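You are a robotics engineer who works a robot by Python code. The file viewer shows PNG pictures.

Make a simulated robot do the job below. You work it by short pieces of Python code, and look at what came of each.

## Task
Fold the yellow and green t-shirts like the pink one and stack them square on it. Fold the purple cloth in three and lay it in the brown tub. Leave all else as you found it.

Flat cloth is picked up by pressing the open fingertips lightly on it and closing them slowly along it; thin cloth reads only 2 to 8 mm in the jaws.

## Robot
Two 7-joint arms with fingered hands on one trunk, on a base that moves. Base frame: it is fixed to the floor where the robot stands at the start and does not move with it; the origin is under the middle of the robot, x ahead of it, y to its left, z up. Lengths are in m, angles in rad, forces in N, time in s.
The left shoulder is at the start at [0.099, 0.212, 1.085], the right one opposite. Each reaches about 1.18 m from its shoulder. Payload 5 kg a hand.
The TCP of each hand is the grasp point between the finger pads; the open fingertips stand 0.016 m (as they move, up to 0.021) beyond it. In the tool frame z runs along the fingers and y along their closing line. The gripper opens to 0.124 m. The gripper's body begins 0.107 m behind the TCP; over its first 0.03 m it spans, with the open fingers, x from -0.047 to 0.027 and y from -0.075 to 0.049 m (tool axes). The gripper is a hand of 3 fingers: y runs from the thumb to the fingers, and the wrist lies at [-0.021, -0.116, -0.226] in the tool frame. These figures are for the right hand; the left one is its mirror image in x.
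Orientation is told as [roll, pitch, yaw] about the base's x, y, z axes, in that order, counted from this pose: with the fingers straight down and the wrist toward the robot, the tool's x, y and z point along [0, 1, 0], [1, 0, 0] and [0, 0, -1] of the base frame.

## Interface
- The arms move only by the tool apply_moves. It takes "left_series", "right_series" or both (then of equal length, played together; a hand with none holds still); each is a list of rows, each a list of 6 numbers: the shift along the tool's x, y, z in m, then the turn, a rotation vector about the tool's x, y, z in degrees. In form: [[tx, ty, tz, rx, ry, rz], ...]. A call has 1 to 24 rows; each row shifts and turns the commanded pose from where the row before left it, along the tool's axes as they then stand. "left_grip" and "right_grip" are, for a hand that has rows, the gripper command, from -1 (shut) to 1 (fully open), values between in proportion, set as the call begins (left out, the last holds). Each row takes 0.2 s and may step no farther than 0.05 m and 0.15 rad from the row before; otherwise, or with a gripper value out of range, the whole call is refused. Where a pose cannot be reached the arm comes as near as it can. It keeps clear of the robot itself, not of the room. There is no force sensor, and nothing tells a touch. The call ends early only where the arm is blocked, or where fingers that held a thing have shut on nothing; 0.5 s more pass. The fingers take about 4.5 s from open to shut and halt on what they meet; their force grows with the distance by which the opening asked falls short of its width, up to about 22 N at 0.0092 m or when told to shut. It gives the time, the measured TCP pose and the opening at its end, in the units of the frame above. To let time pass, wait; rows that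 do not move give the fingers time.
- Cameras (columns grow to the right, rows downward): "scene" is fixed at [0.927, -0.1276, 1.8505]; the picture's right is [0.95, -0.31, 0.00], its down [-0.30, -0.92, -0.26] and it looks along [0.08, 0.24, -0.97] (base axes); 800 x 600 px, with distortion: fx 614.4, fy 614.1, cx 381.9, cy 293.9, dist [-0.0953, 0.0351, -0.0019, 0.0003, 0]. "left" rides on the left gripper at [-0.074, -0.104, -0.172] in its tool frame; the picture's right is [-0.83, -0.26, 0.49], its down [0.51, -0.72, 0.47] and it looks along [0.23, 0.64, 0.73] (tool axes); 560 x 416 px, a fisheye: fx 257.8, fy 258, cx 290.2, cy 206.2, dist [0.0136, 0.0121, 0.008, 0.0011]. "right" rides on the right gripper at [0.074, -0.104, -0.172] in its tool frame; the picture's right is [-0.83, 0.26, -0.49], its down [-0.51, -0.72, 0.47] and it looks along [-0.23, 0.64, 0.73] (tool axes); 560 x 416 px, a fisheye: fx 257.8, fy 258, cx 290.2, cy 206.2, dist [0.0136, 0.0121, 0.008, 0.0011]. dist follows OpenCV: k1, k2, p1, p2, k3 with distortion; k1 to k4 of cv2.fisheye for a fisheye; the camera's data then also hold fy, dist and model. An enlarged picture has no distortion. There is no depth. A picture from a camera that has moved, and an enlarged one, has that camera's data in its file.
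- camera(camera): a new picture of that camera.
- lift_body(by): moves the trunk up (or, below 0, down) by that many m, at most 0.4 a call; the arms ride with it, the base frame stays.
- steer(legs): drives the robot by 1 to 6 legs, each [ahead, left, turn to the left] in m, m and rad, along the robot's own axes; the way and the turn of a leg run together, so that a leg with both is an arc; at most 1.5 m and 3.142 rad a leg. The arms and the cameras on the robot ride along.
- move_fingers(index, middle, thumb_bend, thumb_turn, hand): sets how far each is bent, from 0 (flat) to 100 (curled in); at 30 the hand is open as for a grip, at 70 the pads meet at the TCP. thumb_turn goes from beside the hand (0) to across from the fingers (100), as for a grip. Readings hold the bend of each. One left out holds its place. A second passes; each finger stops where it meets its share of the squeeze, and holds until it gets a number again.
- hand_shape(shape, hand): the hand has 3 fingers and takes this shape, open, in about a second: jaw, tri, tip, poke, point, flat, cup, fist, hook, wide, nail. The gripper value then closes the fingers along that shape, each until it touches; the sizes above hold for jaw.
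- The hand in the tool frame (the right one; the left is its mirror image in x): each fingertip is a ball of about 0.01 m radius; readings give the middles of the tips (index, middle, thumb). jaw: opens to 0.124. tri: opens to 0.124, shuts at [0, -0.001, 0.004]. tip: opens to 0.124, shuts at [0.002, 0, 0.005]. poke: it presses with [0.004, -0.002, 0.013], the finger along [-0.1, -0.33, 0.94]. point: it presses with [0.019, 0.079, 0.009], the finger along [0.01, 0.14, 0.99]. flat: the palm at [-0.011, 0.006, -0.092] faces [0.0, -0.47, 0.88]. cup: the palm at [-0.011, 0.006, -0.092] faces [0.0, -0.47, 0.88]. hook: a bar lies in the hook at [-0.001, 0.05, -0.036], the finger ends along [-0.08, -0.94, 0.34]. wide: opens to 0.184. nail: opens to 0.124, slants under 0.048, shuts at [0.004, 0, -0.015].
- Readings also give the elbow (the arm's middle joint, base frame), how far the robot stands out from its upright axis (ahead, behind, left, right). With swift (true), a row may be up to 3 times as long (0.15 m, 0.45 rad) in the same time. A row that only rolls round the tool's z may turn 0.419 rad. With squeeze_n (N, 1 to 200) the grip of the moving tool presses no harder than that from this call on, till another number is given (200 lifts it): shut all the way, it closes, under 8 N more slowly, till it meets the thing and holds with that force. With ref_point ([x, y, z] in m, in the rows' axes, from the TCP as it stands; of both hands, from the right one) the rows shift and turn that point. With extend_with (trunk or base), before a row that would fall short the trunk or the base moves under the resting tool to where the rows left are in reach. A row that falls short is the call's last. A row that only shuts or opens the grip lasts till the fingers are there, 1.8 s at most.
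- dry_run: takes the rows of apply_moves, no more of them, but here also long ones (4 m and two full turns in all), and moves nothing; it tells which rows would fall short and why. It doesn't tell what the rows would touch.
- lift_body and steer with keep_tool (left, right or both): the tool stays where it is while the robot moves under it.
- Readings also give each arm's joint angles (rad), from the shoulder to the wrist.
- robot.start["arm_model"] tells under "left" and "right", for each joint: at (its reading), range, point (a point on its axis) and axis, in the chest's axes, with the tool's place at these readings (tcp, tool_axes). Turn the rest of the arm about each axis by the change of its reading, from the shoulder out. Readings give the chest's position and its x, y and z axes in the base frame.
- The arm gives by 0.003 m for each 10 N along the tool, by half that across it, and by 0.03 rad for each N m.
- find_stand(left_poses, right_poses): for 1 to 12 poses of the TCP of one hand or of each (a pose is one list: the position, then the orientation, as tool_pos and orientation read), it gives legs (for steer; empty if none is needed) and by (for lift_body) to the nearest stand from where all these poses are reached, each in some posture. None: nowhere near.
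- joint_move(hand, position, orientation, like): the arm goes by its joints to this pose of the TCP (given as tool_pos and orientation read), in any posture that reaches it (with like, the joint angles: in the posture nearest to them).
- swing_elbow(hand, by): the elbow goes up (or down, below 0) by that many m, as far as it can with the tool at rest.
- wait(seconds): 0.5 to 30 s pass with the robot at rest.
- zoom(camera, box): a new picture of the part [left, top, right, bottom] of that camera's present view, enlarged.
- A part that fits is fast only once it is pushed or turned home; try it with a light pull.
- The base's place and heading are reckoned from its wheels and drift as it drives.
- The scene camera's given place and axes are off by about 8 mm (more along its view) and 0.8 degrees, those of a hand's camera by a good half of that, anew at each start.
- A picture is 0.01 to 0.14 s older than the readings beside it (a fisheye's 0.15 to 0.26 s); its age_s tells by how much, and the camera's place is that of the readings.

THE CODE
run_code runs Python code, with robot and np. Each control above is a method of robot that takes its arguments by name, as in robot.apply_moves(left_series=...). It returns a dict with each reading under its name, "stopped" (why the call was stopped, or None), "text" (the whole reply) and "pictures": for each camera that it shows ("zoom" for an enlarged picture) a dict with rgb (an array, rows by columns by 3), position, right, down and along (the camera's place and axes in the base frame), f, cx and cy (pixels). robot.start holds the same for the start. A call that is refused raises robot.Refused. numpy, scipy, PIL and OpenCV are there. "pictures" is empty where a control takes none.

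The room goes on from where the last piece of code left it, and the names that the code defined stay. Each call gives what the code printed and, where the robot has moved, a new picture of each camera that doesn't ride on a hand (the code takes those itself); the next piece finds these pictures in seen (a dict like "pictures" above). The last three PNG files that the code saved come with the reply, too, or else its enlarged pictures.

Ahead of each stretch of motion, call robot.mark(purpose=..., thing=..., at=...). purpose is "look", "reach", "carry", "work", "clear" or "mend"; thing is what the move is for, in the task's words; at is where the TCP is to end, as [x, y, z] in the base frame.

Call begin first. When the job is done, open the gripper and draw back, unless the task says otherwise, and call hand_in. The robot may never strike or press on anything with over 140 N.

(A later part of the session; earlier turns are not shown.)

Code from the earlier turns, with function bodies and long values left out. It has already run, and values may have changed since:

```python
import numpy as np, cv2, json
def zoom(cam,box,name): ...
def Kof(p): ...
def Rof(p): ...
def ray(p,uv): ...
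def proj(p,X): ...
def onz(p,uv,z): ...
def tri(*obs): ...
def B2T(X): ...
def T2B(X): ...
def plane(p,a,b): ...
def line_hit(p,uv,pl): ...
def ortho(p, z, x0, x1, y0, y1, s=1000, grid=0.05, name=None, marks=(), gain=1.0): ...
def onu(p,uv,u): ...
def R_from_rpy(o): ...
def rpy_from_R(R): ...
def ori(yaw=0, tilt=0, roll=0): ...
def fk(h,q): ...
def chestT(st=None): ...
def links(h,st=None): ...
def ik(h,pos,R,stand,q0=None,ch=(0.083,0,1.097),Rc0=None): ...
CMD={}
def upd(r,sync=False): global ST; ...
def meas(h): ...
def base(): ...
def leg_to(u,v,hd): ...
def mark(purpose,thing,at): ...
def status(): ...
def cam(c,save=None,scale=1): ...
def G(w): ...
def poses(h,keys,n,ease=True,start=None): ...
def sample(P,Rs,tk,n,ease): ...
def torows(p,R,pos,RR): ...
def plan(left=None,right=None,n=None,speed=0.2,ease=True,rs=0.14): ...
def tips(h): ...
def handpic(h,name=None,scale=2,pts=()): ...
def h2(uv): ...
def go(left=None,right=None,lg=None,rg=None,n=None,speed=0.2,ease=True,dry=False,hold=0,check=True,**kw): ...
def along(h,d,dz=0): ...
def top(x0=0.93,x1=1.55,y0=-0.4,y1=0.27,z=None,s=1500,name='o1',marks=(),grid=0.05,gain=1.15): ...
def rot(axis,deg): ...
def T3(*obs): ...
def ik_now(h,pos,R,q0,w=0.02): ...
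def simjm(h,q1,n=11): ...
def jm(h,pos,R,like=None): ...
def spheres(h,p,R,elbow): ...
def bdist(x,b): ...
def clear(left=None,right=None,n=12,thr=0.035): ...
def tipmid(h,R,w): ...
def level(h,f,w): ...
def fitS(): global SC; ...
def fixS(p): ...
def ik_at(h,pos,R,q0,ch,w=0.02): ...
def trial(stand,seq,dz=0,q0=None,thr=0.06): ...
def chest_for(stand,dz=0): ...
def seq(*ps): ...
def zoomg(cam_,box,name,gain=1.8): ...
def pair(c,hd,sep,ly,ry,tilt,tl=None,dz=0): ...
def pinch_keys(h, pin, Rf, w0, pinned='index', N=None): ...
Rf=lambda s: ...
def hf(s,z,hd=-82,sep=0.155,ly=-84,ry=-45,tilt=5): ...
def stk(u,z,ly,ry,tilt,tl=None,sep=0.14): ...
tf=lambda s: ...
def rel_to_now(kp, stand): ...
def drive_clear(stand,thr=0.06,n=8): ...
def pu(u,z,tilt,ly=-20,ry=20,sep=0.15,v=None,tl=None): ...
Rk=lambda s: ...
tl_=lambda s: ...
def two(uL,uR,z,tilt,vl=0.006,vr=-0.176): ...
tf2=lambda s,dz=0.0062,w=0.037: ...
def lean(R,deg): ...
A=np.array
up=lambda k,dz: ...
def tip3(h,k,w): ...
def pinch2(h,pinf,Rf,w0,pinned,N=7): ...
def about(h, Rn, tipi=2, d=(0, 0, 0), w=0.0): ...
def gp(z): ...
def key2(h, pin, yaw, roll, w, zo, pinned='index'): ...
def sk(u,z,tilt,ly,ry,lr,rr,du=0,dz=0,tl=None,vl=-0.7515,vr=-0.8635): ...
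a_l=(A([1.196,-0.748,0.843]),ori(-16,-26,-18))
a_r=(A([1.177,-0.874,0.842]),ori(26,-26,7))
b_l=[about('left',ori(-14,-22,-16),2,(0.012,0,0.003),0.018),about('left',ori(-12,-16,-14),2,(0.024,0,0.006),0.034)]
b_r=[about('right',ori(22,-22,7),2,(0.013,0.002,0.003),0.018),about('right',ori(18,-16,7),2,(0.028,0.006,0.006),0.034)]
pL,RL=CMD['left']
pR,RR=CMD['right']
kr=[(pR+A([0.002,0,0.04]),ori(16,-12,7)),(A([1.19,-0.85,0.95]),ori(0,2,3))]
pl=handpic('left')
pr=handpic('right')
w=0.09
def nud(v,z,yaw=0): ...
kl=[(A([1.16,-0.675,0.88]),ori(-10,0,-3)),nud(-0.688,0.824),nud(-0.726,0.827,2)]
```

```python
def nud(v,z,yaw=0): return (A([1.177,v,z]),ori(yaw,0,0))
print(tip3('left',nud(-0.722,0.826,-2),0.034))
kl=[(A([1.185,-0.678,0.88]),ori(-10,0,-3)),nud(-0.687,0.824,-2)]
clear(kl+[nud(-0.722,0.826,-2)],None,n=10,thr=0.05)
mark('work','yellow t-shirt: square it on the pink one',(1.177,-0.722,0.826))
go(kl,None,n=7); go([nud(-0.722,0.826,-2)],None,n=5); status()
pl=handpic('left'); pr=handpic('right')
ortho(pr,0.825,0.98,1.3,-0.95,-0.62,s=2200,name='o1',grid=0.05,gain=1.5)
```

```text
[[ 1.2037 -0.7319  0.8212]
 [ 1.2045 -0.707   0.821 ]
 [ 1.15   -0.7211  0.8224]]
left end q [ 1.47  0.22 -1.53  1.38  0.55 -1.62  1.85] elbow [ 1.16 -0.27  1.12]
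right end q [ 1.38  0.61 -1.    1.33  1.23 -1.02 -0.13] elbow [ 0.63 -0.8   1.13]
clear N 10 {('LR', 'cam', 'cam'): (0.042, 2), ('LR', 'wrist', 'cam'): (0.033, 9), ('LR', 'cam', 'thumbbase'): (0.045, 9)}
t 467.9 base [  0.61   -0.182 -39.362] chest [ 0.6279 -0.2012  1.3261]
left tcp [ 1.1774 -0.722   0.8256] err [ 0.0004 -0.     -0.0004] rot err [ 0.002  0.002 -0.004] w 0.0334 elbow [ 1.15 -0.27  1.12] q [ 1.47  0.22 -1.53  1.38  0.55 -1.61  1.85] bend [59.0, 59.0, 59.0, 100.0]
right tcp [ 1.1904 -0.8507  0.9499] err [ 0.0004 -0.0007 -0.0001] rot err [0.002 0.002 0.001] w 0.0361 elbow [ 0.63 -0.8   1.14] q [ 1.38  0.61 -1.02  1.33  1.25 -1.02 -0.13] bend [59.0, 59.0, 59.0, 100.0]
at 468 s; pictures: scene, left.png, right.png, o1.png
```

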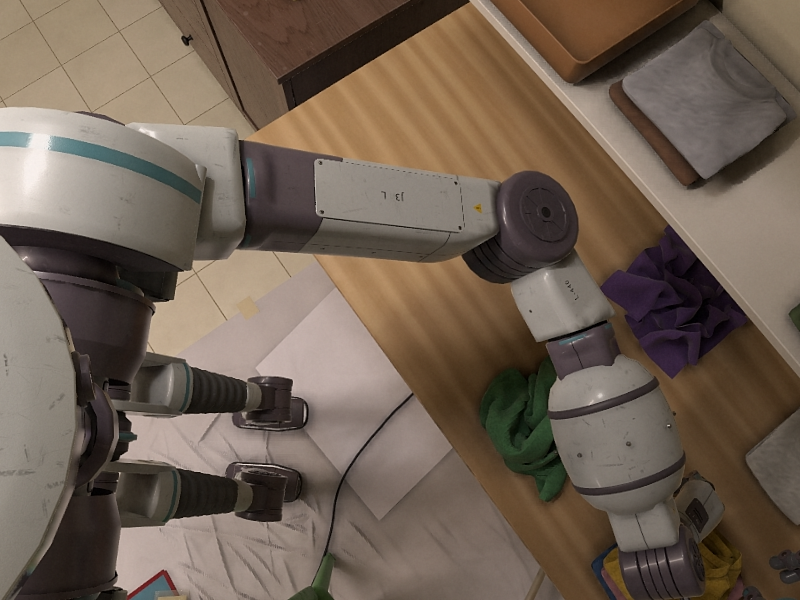

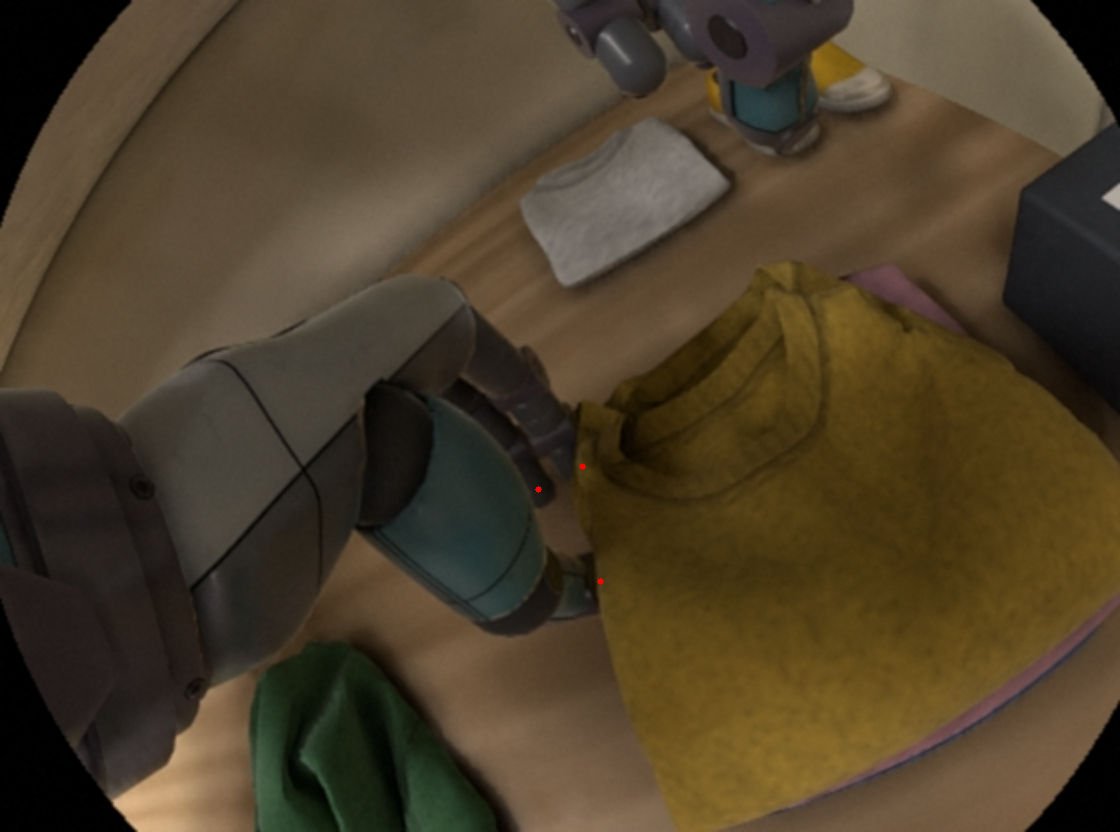

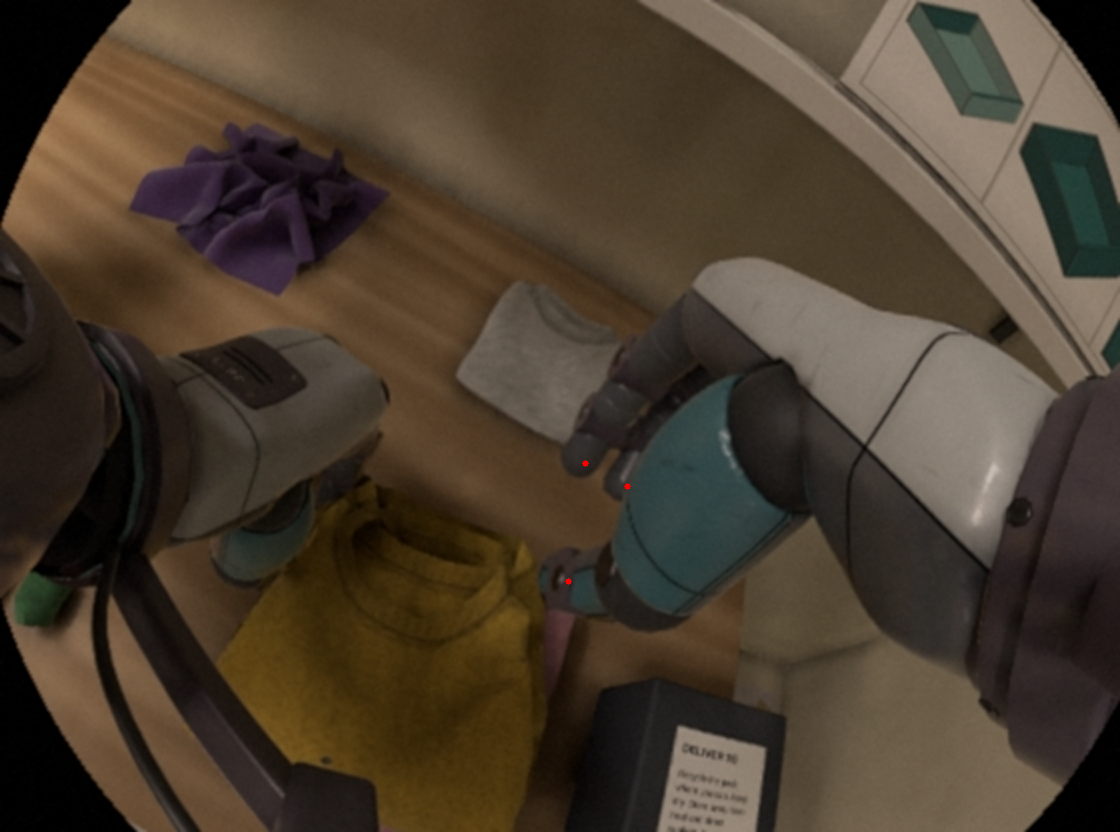

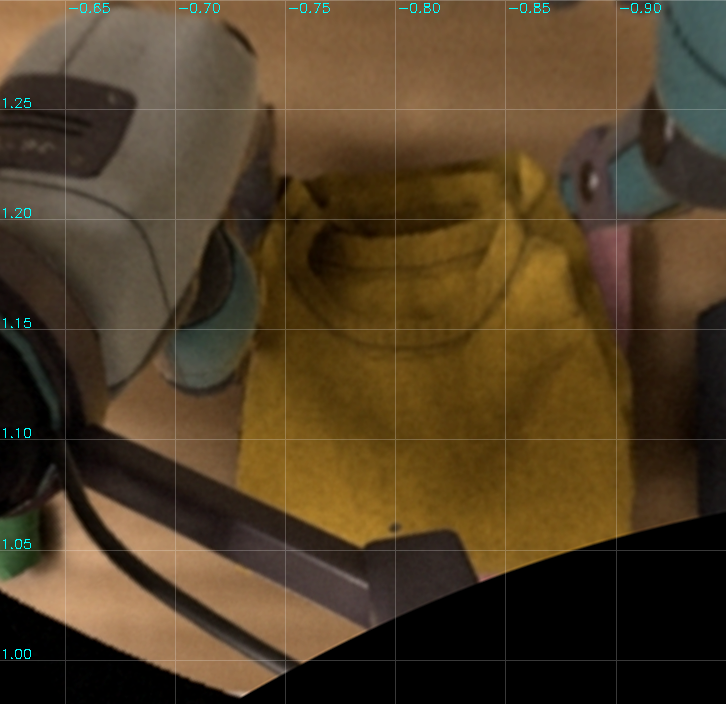

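```python
kl=[(A([1.177,-0.692,0.835]),ori(-4,0,0)),(A([1.175,-0.64,0.92]),ori(-20,0,0)),(A([1.17,-0.52,0.95]),ori(-42,0,0)),(A([1.19,-0.42,0.93]),ori(-60,0,0))]
pR,RR=CMD['right']
kr=[(pR+A([0,0,0.002]),RR),(A([1.175,-0.83,0.96]),ori(-2,2,2)),(A([1.14,-0.75,0.955]),ori(-5,2,0)),(A([1.11,-0.67,0.93]),ori(-8,2,0))]
clear(kl,kr,n=14,thr=0.06); go(kl,kr,n=14,dry=True)
```

```text
left end q [ 1.57  1.11 -1.6   2.2   0.74 -0.97  0.97] elbow [1.22 0.12 1.24]
right end q [ 1.22  0.71 -1.08  1.92  0.77 -1.14  0.54] elbow [ 0.56 -0.8   1.09]
clear N 14 {('left', 'elbow', 'tub'): (0.051, 7), ('LR', 'wrist', 'cam'): (0.047, 0), ('LR', 'cam', 'thumbbase'): (0.059, 0), ('LR', 'cam', 'cam'): (0.047, 4)}
N 14 ['every row is in reach']
at 468 s; pictures: scene
```

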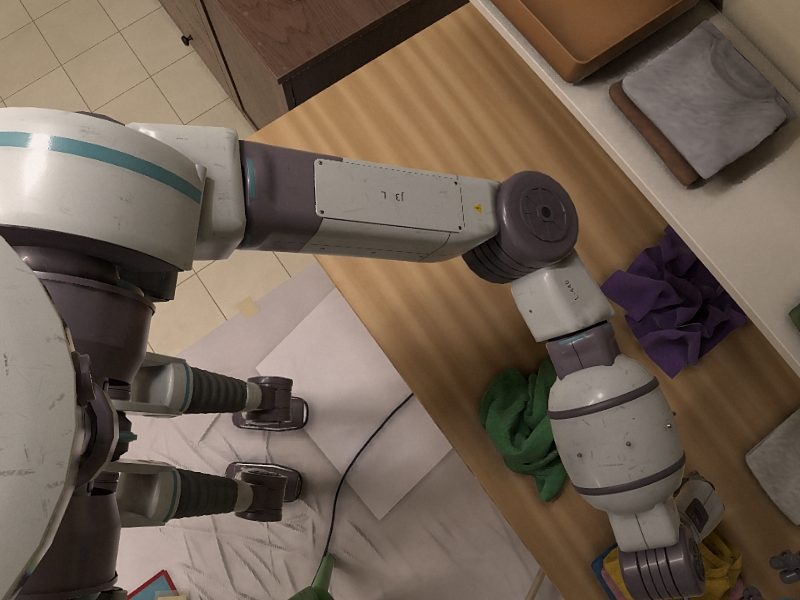

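```python
kl=[(A([1.177,-0.692,0.835]),ori(-4,0,0)),(A([1.165,-0.64,0.915]),ori(-16,0,0)),(A([1.16,-0.53,0.94]),ori(-34,0,0)),(A([1.18,-0.43,0.92]),ori(-52,0,0))]
clear(kl,kr,n=14,thr=0.06)
mark('reach','green t-shirt',tuple(kl[-1][0]))
go(kl,kr,n=14); status()
pl=handpic('left'); pr=handpic('right'); top(0.98,1.3,-0.95,-0.62,z=0.82,s=2200,name='o2',grid=0.05,gain=1.4)
```

```text
left end q [ 1.55  1.05 -1.6   2.21  0.64 -1.09  1.16] elbow [1.22 0.1  1.23]
right end q [ 1.21  0.71 -1.08  1.92  0.77 -1.14  0.54] elbow [ 0.56 -0.8   1.09]
clear N 14 {('left', 'elbow', 'tub'): (0.05, 8), ('LR', 'wrist', 'cam'): (0.046, 0), ('LR', 'cam', 'thumbbase'): (0.059, 0), ('LR', 'cam', 'cam'): (0.045, 4)}
t 471.4 base [  0.61   -0.182 -39.362] chest [ 0.6282 -0.2015  1.3253]
left tcp [ 1.1798 -0.4302  0.9197] err [-0.0002 -0.0002 -0.0003] rot err [ 0.001 -0.006  0.001] w 0.0341 elbow [1.22 0.1  1.23] q [ 1.55  1.05 -1.6   2.22  0.63 -1.1   1.17] bend [59.0, 59.0, 59.0, 100.0]
right tcp [ 1.11   -0.6702  0.9299] err [ 0.     -0.0002 -0.0001] rot err [ 0.005  0.001 -0.001] w 0.0361 elbow [ 0.56 -0.8   1.09] q [ 1.23  0.72 -1.08  1.92  0.78 -1.14  0.54] bend [59.0, 59.0, 59.0, 100.0]
at 471 s; pictures: scene, left.png, right.png, o2.png
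```

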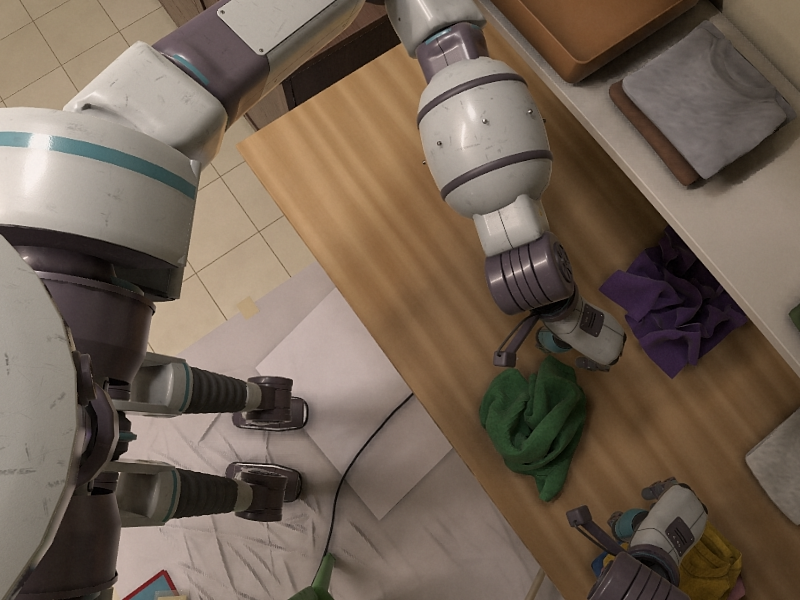

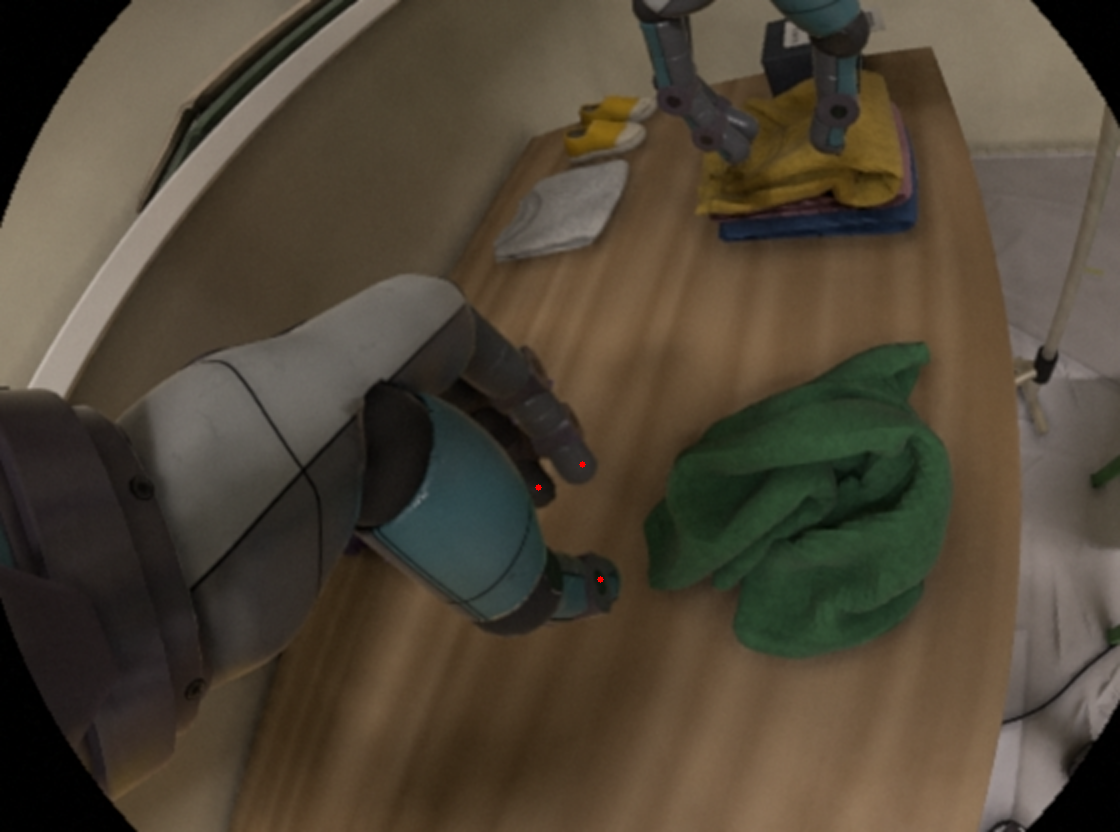

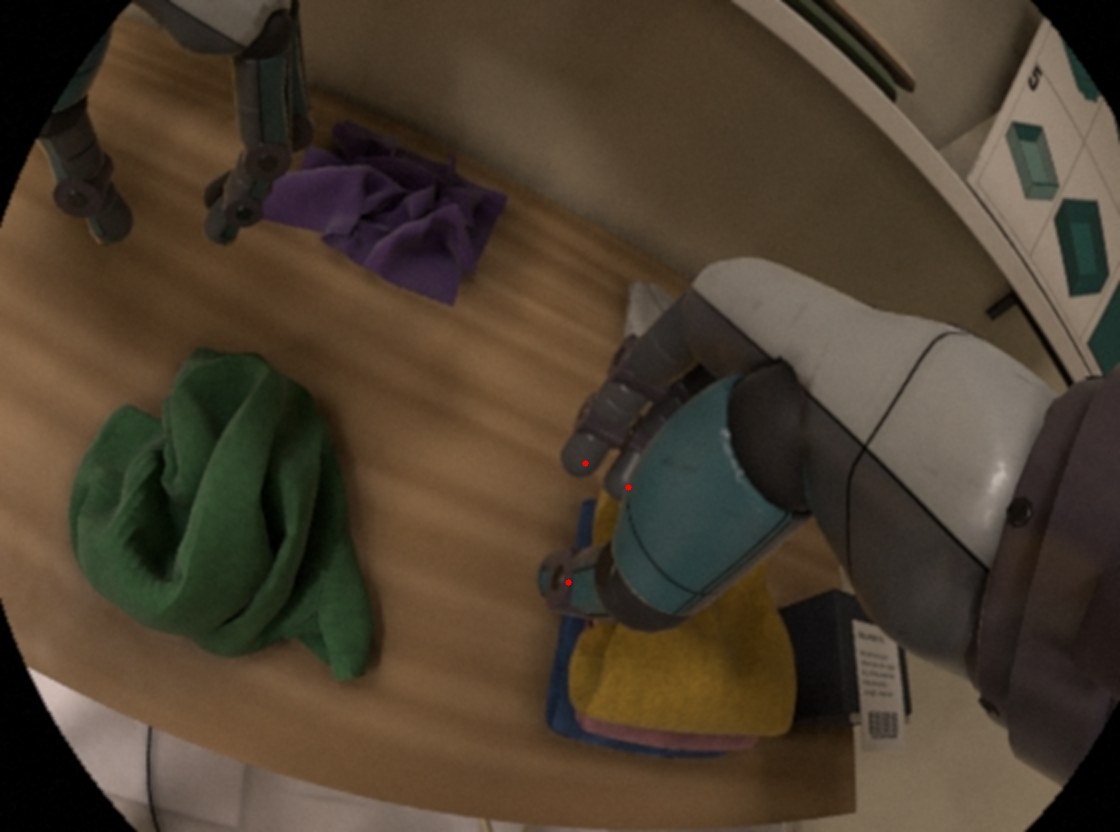

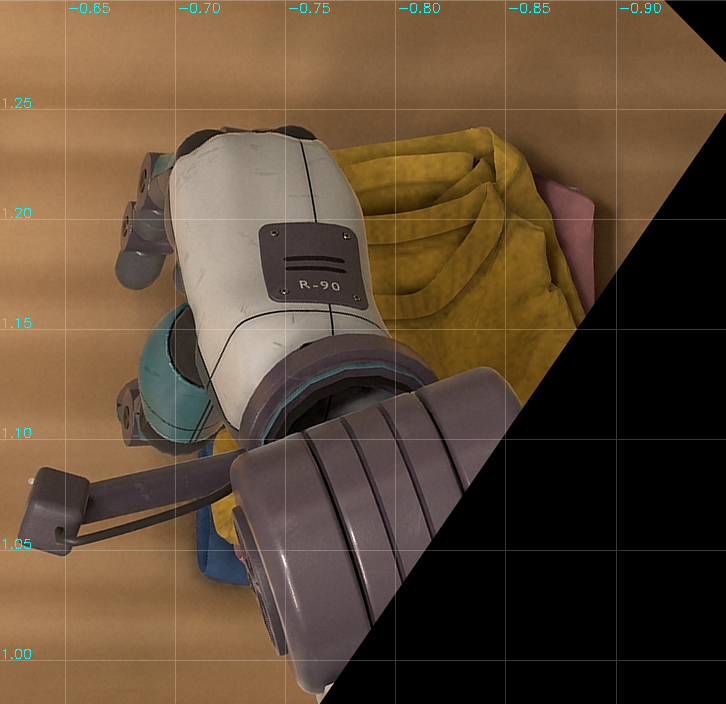

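```python
zl=zoomg('left',[310,160,490,340],'o1',2.4); zr=zoomg('right',[20,165,200,345],'o2',2.6); zs=zoomg('scene',[520,345,610,412],'o3',2.2)
```

```text
at 471 s; pictures: o1.png, o2.png, o3.png
```

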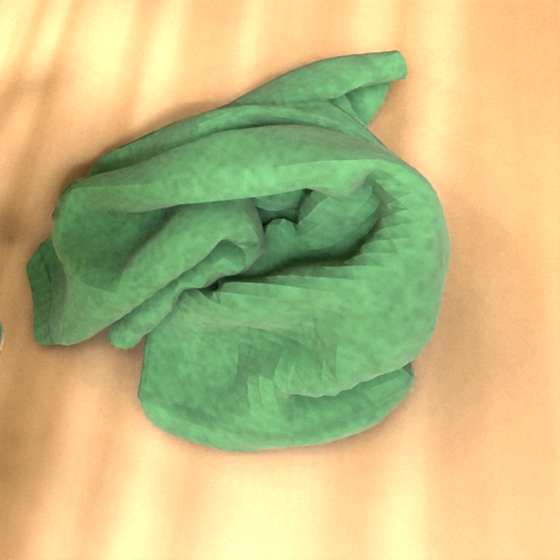

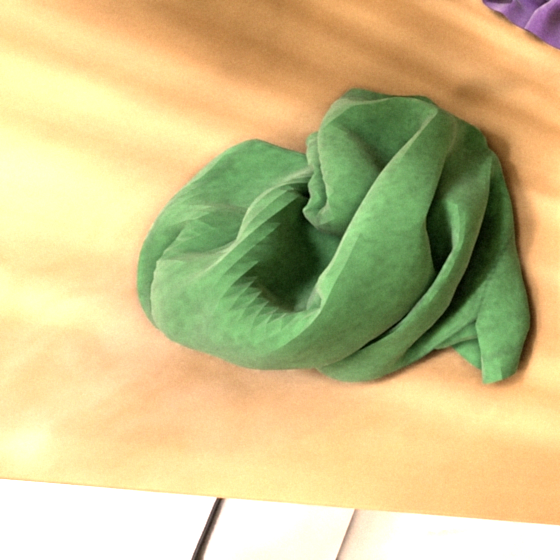

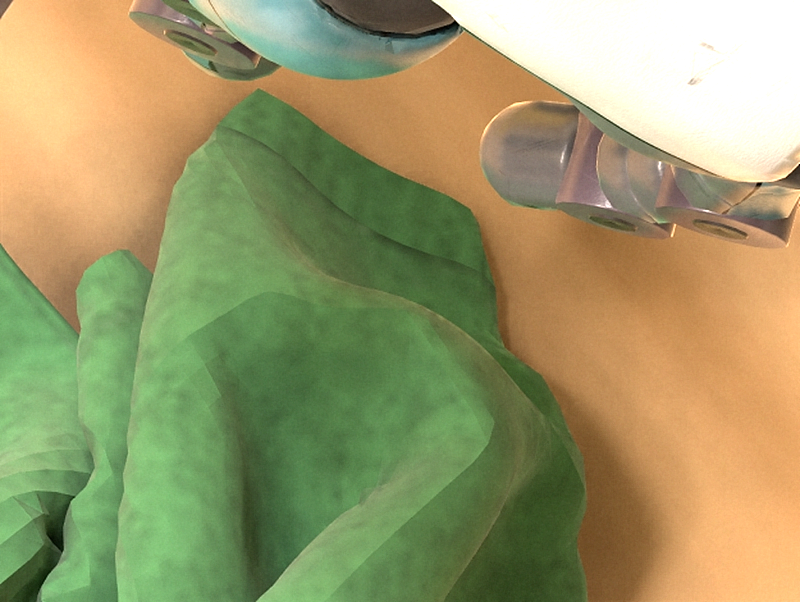

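```python
zl=zoomg('left',[405,160,475,230],'o1',2.2); zr=zoomg('right',[130,280,200,350],'o2',2.4); zs=zoomg('scene',[510,450,585,506],'o3',2.2)
```

```text
at 471 s; pictures: o1.png, o2.png, o3.png
```

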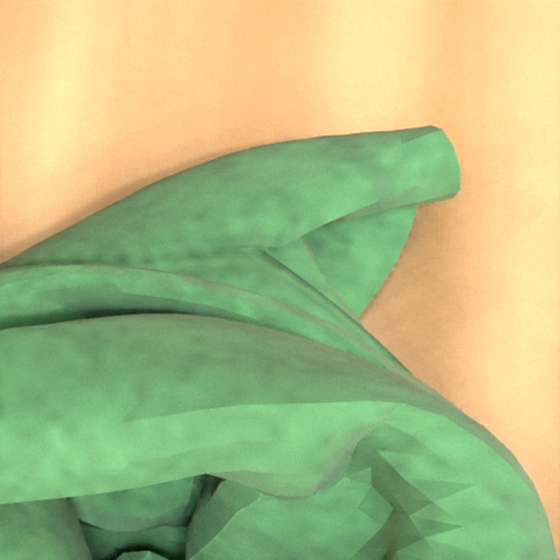

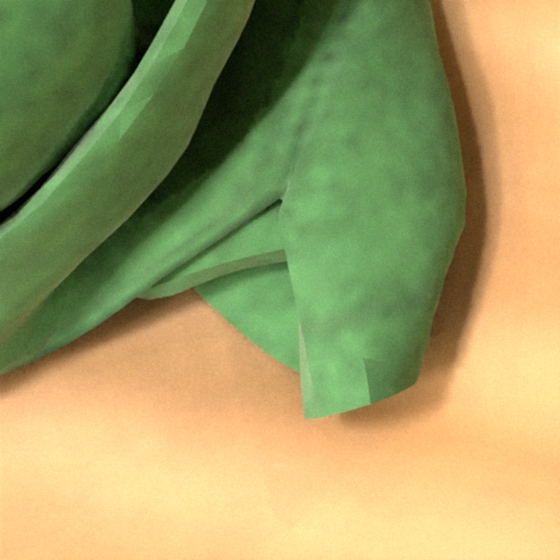

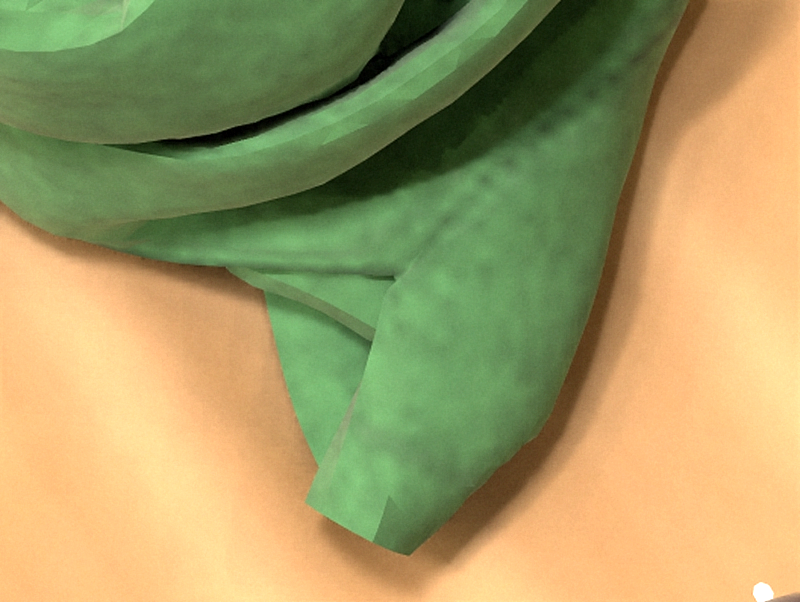

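```python
ZL=robot.zoom(camera='left',box=[310,160,490,340])['pictures']['zoom']; ZR=robot.zoom(camera='right',box=[20,165,200,345])['pictures']['zoom']
ortho(ZL,0.79,0.98,1.28,-0.68,-0.36,s=2500,name='o1',grid=0.05,gain=2.0); ortho(ZR,0.79,0.98,1.28,-0.68,-0.36,s=2500,name='o2',grid=0.05,gain=2.2)
for nm,a,b in [('tail tip',(404,62),(493,380)),('armpit',(333,98),(480,313)),('band corner',(35,342),(350,89)),('small lobe',(118,345),(309,136)),('left lobe corner',(140,395),(250,140))]:
    print(nm,T3((ZL,a),(ZR,b)))
ps=top(0.98,1.28,-0.68,-0.36,z=0.785,s=2500,name='o3',grid=0.05,gain=2.0)
```

```text
tail tip (array([ 1.0379, -0.608 ,  0.7783]), [0.0034, 0.0034])
armpit (array([ 1.0699, -0.5828,  0.7843]), [0.0009, 0.0009])
band corner (array([ 1.2061, -0.4231,  0.7672]), [0.0035, 0.0035])
small lobe (array([ 1.154 , -0.4319,  0.7782]), [0.004, 0.004])
left lobe corner (array([ 1.1377, -0.4108,  0.7803]), [0.0041, 0.0041])
at 471 s; pictures: o1.png, o2.png, o3.png
```

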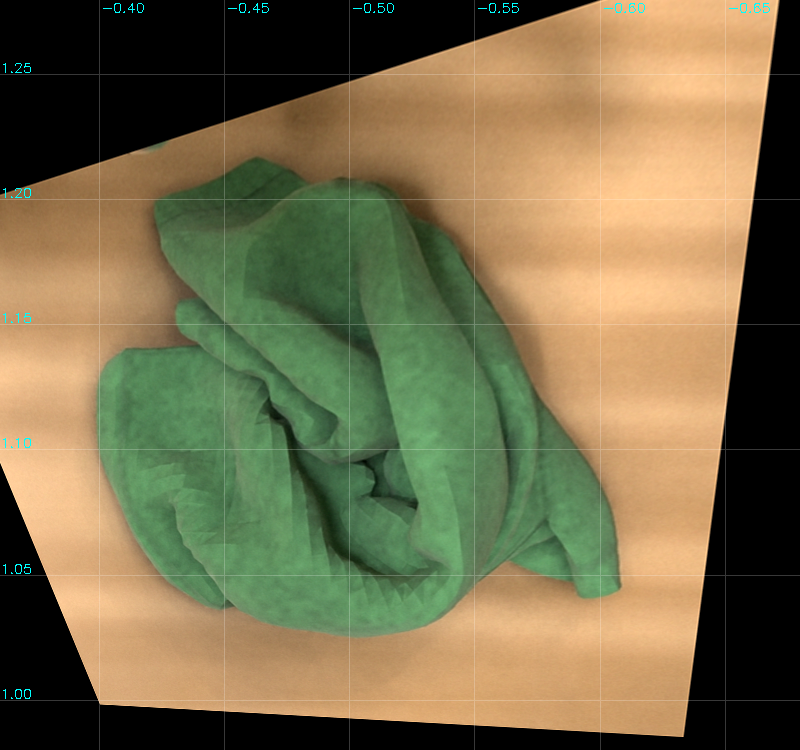

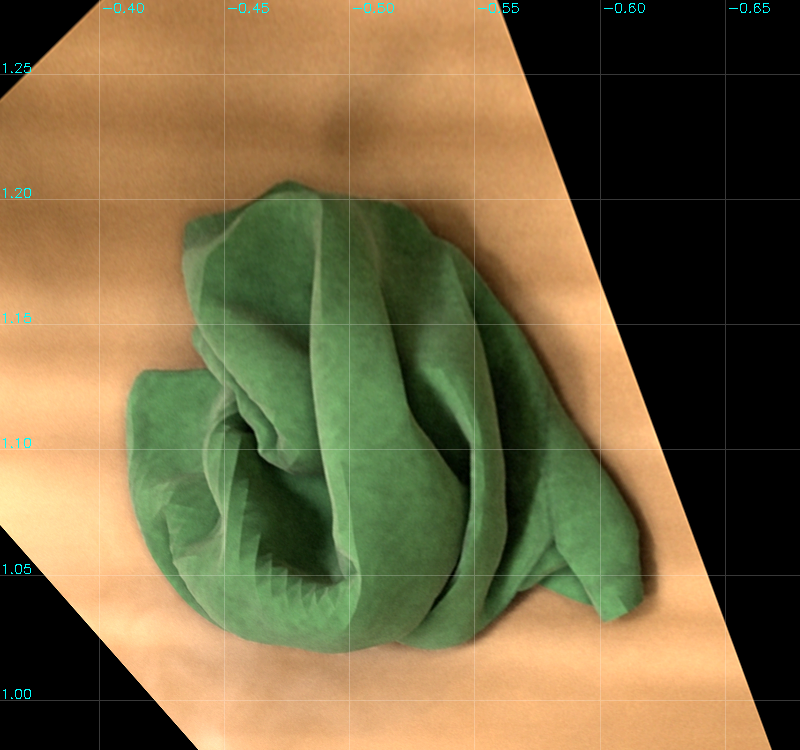

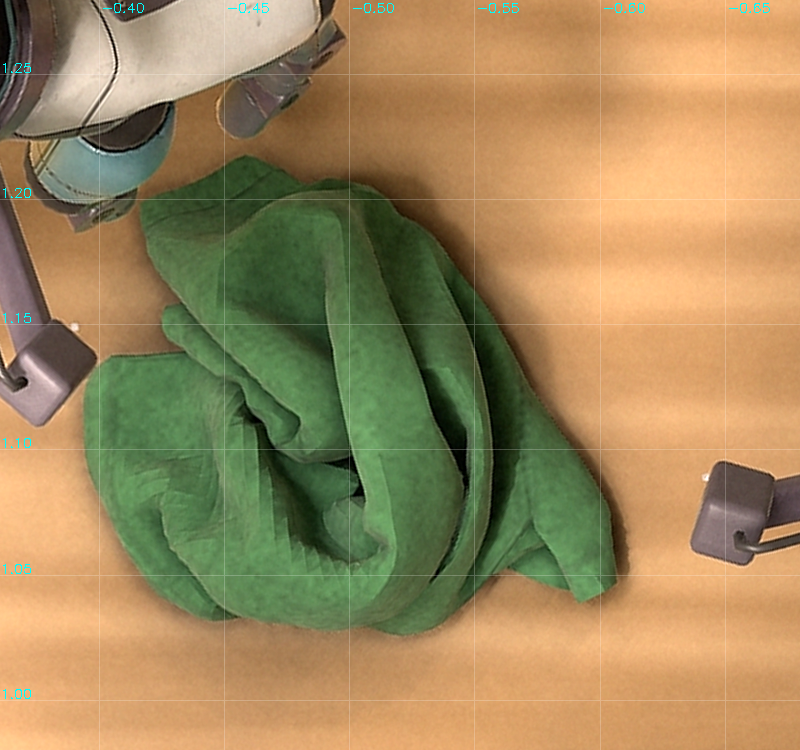

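```python
W=np.linspace(0.044,0,9); KL=[];KR=[]
for i,w in enumerate(W):
    s=i/8
    KL.append(key2('left',(1.186,-0.458,0.795-0.001*s),-72,0,w,0.7875 if i<7 else 0.789)[0])
    KR.append(key2('right',(1.060+0.004*s,-0.584-0.006*s,0.794-0.001*s),-55,0,w,0.788,'thumb')[0])
for K,h in((KL,'left'),(KR,'right')):
    for k,w in((K[0],0.044),(K[-1],0)): print(h,tip3(h,k,w).tolist())
kl=[up(KL[0],0.06),KL[0]]; kr=[up(KR[0],0.06),KR[0]]
clear(kl+[KL[-1]],kr+[KR[-1]],n=12,thr=0.06); go(kl+[KL[-1]],kr+[KR[-1]],n=12,dry=True)
ST0=(0.39,-0.015,-3.5)
S2=[((A([1.07,-0.17,1.21]),ori(-10,30)),(A([1.23,-0.25,1.17]),ori(35,30))),((A([1.09,0.02,1.0]),ori(-5,20)),(A([1.26,-0.06,0.98]),ori(45,20))),((A([1.10,0.20,0.83]),ori(0,10)),(A([1.28,0.12,0.83]),ori(55,10)))]
trial(ST0,S2)
print(rel_to_now(S2[0],ST0))
```

```text
left [[1.186, -0.458, 0.795], [1.2098, -0.4503, 0.7948], [1.1749, -0.3948, 0.7875]]
left [[1.186, -0.458, 0.794], [1.2098, -0.4503, 0.7938], [1.1886, -0.4368, 0.789]]
right [[1.1039, -0.631, 0.788], [1.0834, -0.6454, 0.7878], [1.06, -0.584, 0.794]]
right [[1.0825, -0.6007, 0.788], [1.062, -0.615, 0.7878], [1.064, -0.59, 0.793]]
left end q [ 1.17  1.08 -1.51  2.01  0.08 -0.47  1.13] elbow [1.18 0.14 1.15]
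right end q [ 1.01  0.5  -1.1   1.88  0.39 -1.64  1.34] elbow [ 0.6  -0.71  0.99]
clear N 12 {('left', 'thumbbase', 'table'): (0.05, 11)}
N 12 ['every row is in reach']
stand (0.39, -0.015, -3.5) 0
0  | l e0.000 q2 0.42 q4 2.12 q6 -1.62 elb [0.91 0.33 1.3 ] {} | r e0.000 q2 0.83 q4 1.69 q6 -0.78 elb [ 0.7  -0.59  1.16] {} (0.082, 'knuckle', 'cam')
1  | l e0.000 q2 0.80 q4 2.16 q6 -1.34 elb [0.81 0.49 1.22] {} | r e0.000 q2 0.49 q4 1.44 q6 -0.76 elb [ 0.78 -0.46  1.09] {'shelf': (0.044, 'knuckle'), 'tub': (0.057, 'knuckle')} (0.092, 'knuckle', 'cam')
2  | l e0.000 q2 1.03 q4 1.95 q6 -0.97 elb [0.72 0.57 1.2 ] {} | r e0.000 q2 0.06 q4 0.87 q6 -0.76 elb [ 0.84 -0.25  1.08] {} (0.111, 'knuckle', 'cam')
((array([ 1.0698, -0.706 ,  1.21  ]), array([[ 0.7177,  0.6031,  0.3482],
       [ 0.6964, -0.6215, -0.3588],
       [ 0.    ,  0.5   , -0.866 ]])), (array([ 1.1526, -0.8646,  1.17  ]), array([[ 0.015 ,  0.8659,  0.4999],
       [ 0.9999, -0.013 , -0.0075],
       [ 0.    ,  0.5   , -0.866 ]])))
at 471 s; pictures: scene
```

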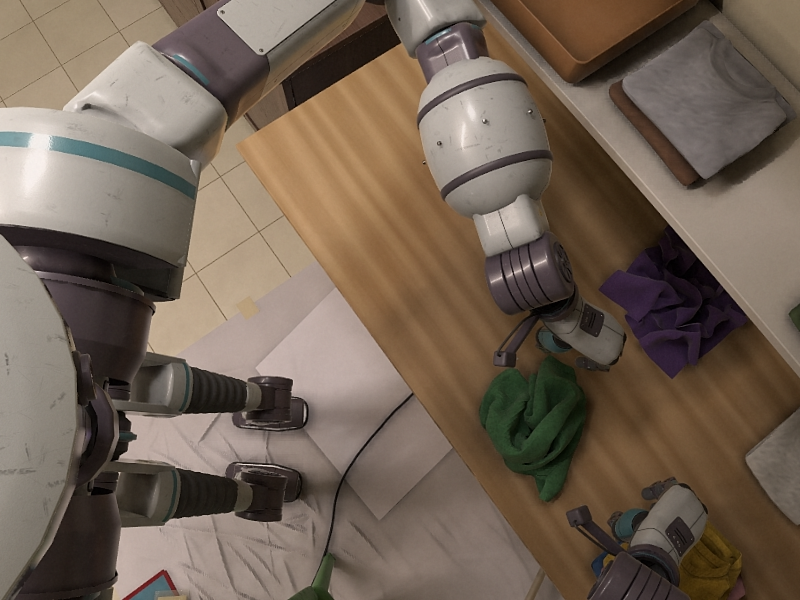

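```python
KL=[key2('left',(1.190,-0.457,0.795-0.001*i/8),-72,0,w,0.7875 if i<7 else 0.789)[0] for i,w in enumerate(W)]
kl=[up(KL[0],0.06),KL[0]]; kr=[up(KR[0],0.06),KR[0]]
mark('reach','green t-shirt: collar and sleeve',tuple(KR[0][0]))
go(kl,kr,n=10,lg=G(0.046),rg=G(0.046)); status(); print(tips('left'),tips('right'))
zl=zoomg('left',[220,160,400,340],'o1',1.8); zr=zoomg('right',[170,160,350,340],'o2',2.2)
```

```text
t 473.8 base [  0.61   -0.182 -39.362] chest [ 0.6266 -0.2002  1.326 ]
left tcp [ 1.1888 -0.4239  0.798 ] err [ 0.0002 -0.0005  0.0026] rot err [ 0.001 -0.001 -0.001] w 0.0455 elbow [1.2  0.12 1.19] q [ 1.37  1.08 -1.67  2.02  0.41 -0.57  0.94] bend [55.0, 55.0, 56.0, 100.0]
right tcp [ 1.0775 -0.6106  0.797 ] err [-0.0009 -0.0002  0.0018] rot err [-0.001  0.005  0.001] w 0.0466 elbow [ 0.6  -0.72  1.  ] q [ 1.02  0.51 -1.14  1.89  0.27 -1.61  1.37] bend [55.0, 55.0, 55.0, 100.0]
[[ 1.1904 -0.4579  0.7966]
 [ 1.2135 -0.4513  0.7977]
 [ 1.178  -0.3926  0.7899]] [[ 1.1036 -0.6325  0.7891]
 [ 1.0835 -0.6469  0.7897]
 [ 1.0584 -0.5825  0.7964]]
at 474 s; pictures: scene, o1.png, o2.png
```

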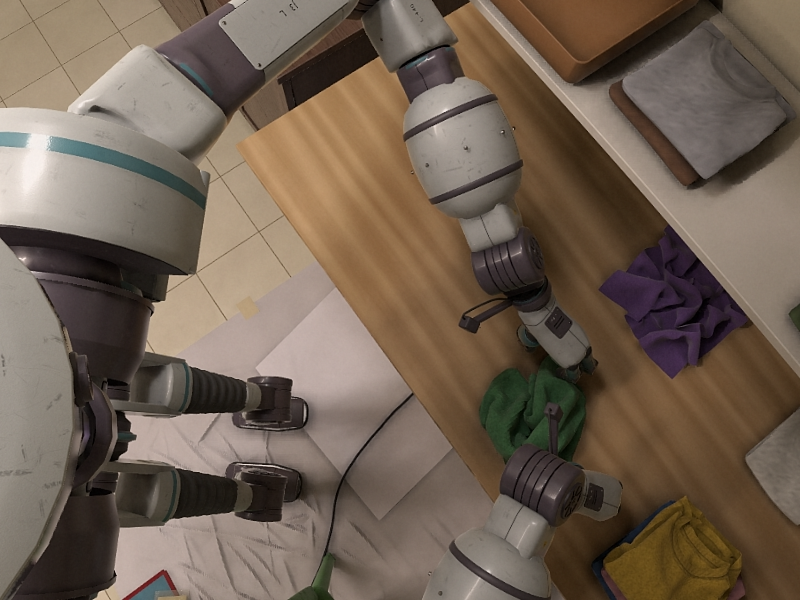

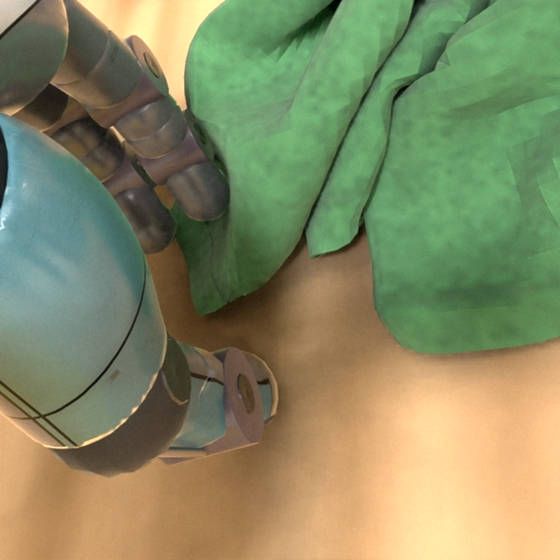

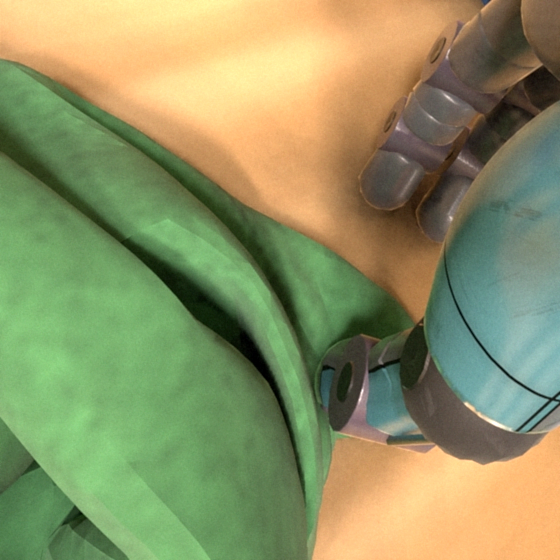

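```python
go(KL[1:],KR[1:],lg=-1,rg=-1,n=8,ease=False,hold=3)
pL,RL=CMD['left']; pR,RR=CMD['right']
kl=[(pL+A([-0.004,0,0.06]),ori(-68,10)),(A([1.16,-0.45,1.0]),ori(-55,12)),(A([1.13,-0.46,1.13]),ori(-45,14)),(A([1.12,-0.465,1.225]),ori(-38,15))]
kr=[(pR+A([0.004,0,0.05]),ori(-50,-5)),(A([1.11,-0.615,0.97]),ori(-35,5)),(A([1.15,-0.635,1.09]),ori(-15,15)),(A([1.17,-0.645,1.18]),ori(0,22))]
clear(kl,kr,n=16,thr=0.06)
mark('carry','green t-shirt: lift and lay out',tuple(kr[-1][0]))
go(kl[:1],kr[:1],n=4); status()
pl=handpic('left'); pr=handpic('right')
```

```text
left end q [ 1.84  0.87 -1.23  2.45  0.85 -1.74  1.43] elbow [1.25 0.01 1.31]
right end q [ 1.42  0.68 -0.92  2.01  0.9  -1.09  0.49] elbow [ 0.61 -0.82  1.16]
clear N 16 {('LR', 'palm', 'cam'): (0.054, 7)}
t 478.2 base [  0.61   -0.182 -39.362] chest [ 0.6279 -0.2012  1.3258]
left tcp [ 1.1918 -0.4446  0.8549] err [ 0.0006 -0.0009 -0.0006] rot err [-0.002 -0.003  0.001] w 0.0 elbow [1.21 0.12 1.19] q [ 1.39  1.09 -1.6   2.1   0.41 -0.69  1.  ] bend [70.0, 72.0, 70.0, 100.0]
right tcp [ 1.0739 -0.5994  0.8448] err [-0.0002 -0.0008  0.0002] rot err [ 0.     0.003 -0.004] w 0.0 elbow [ 0.6  -0.73  1.01] q [ 1.06  0.53 -1.13  1.97  0.35 -1.66  1.31] bend [70.0, 71.0, 70.0, 100.0]
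at 479 s; pictures: scene, left.png, right.png
```

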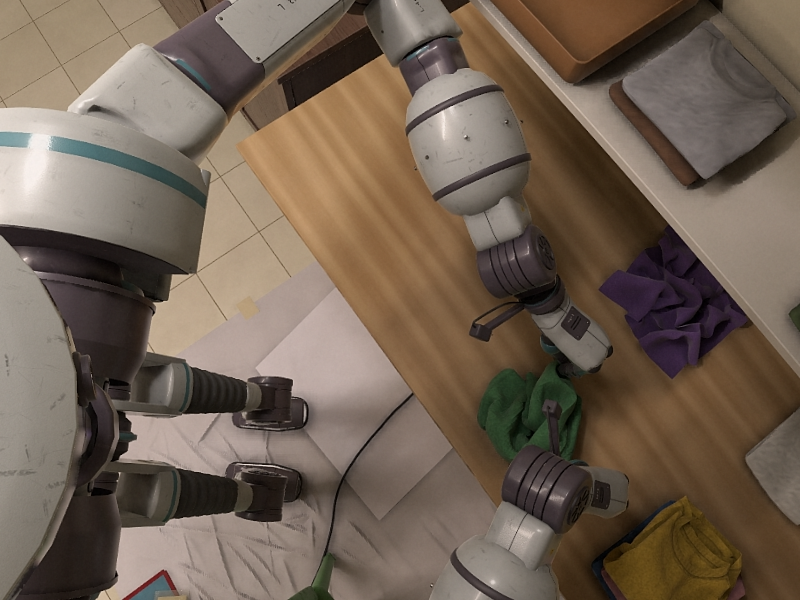

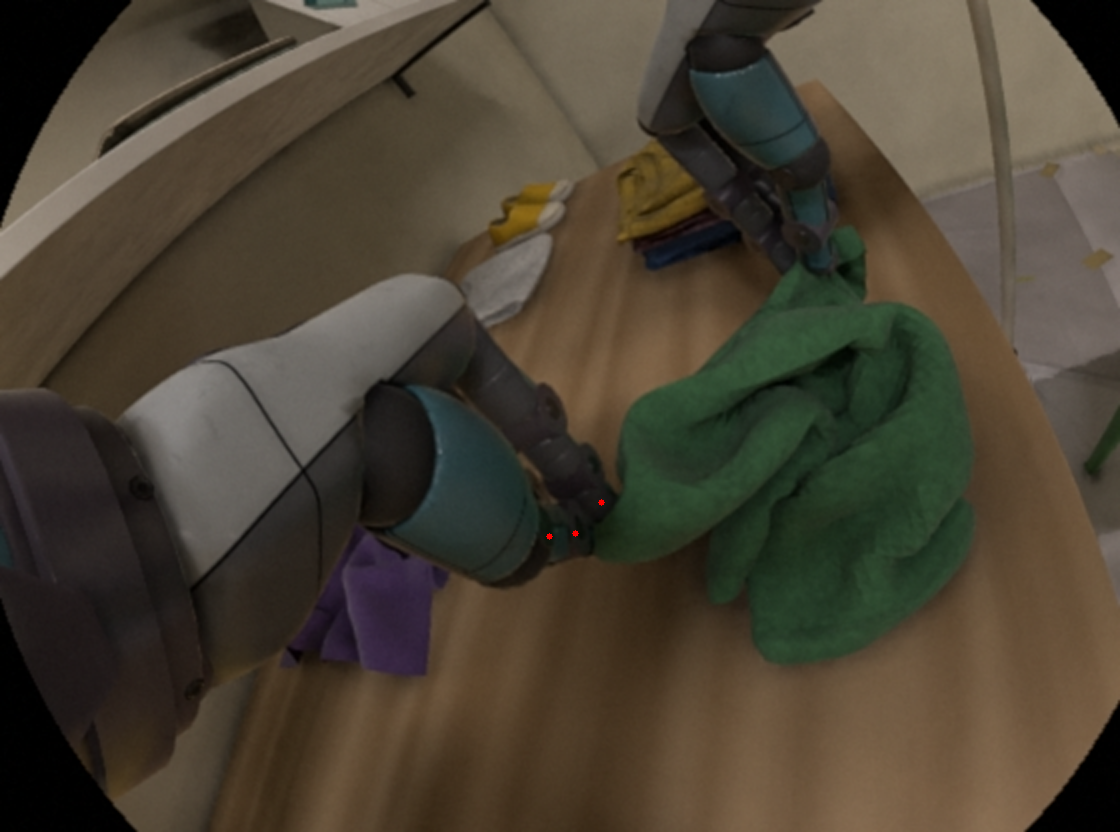

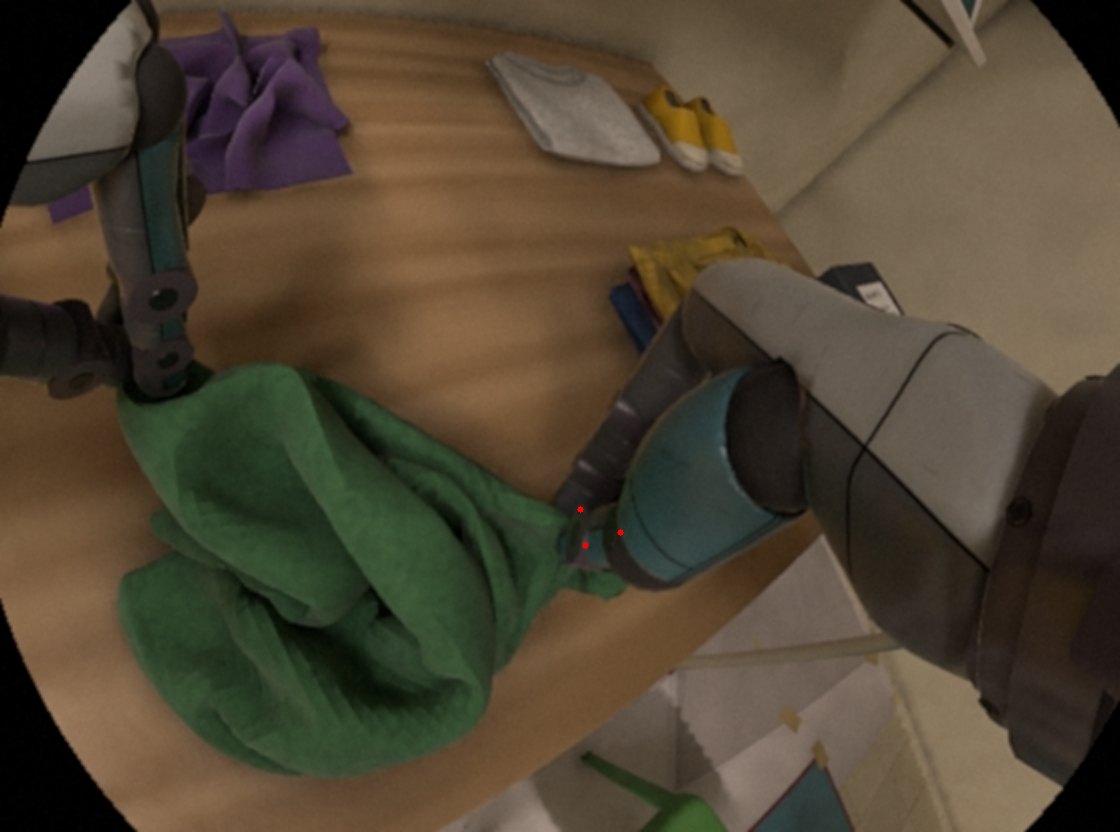

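```python
kl=[(A([1.16,-0.455,1.0]),ori(-55,8)),(A([1.135,-0.475,1.13]),ori(-45,6)),(A([1.12,-0.49,1.225]),ori(-38,6))]
kr=[(A([1.11,-0.615,0.97]),ori(-35,5)),(A([1.15,-0.64,1.09]),ori(-15,15)),(A([1.175,-0.655,1.175]),ori(0,22))]
clear(kl,kr,n=14,thr=0.06)
go(kl,kr,n=14); status()
pl=handpic('left'); pr=handpic('right'); zs=zoomg('scene',[470,330,690,560],'o3',1.8)
```

```text
left end q [ 1.92  0.81 -1.28  2.32  1.03 -1.71  1.41] elbow [ 1.26 -0.02  1.34]
right end q [ 1.43  0.69 -0.93  1.99  0.91 -1.06  0.47] elbow [ 0.6  -0.82  1.16]
clear N 14 {('LR', 'palm', 'cam'): (0.049, 5), ('LR', 'cam', 'cam'): (0.056, 5)}
t 481.9 base [  0.61   -0.182 -39.362] chest [ 0.627  -0.2012  1.3263]
left tcp [ 1.1189 -0.4909  1.225 ] err [-0.0011 -0.0009  0.    ] rot err [-0.    -0.004  0.001] w 0.0 elbow [ 1.26 -0.02  1.34] q [ 1.92  0.81 -1.28  2.32  1.02 -1.72  1.42] bend [70.0, 71.0, 71.0, 100.0]
right tcp [ 1.1749 -0.6559  1.1756] err [-0.0001 -0.0009  0.0006] rot err [ 0.004 -0.    -0.005] w 0.0 elbow [ 0.6  -0.82  1.16] q [ 1.43  0.69 -0.94  1.99  0.91 -1.06  0.48] bend [70.0, 71.0, 70.0, 100.0]
at 483 s; pictures: scene, left.png, right.png, o3.png
```

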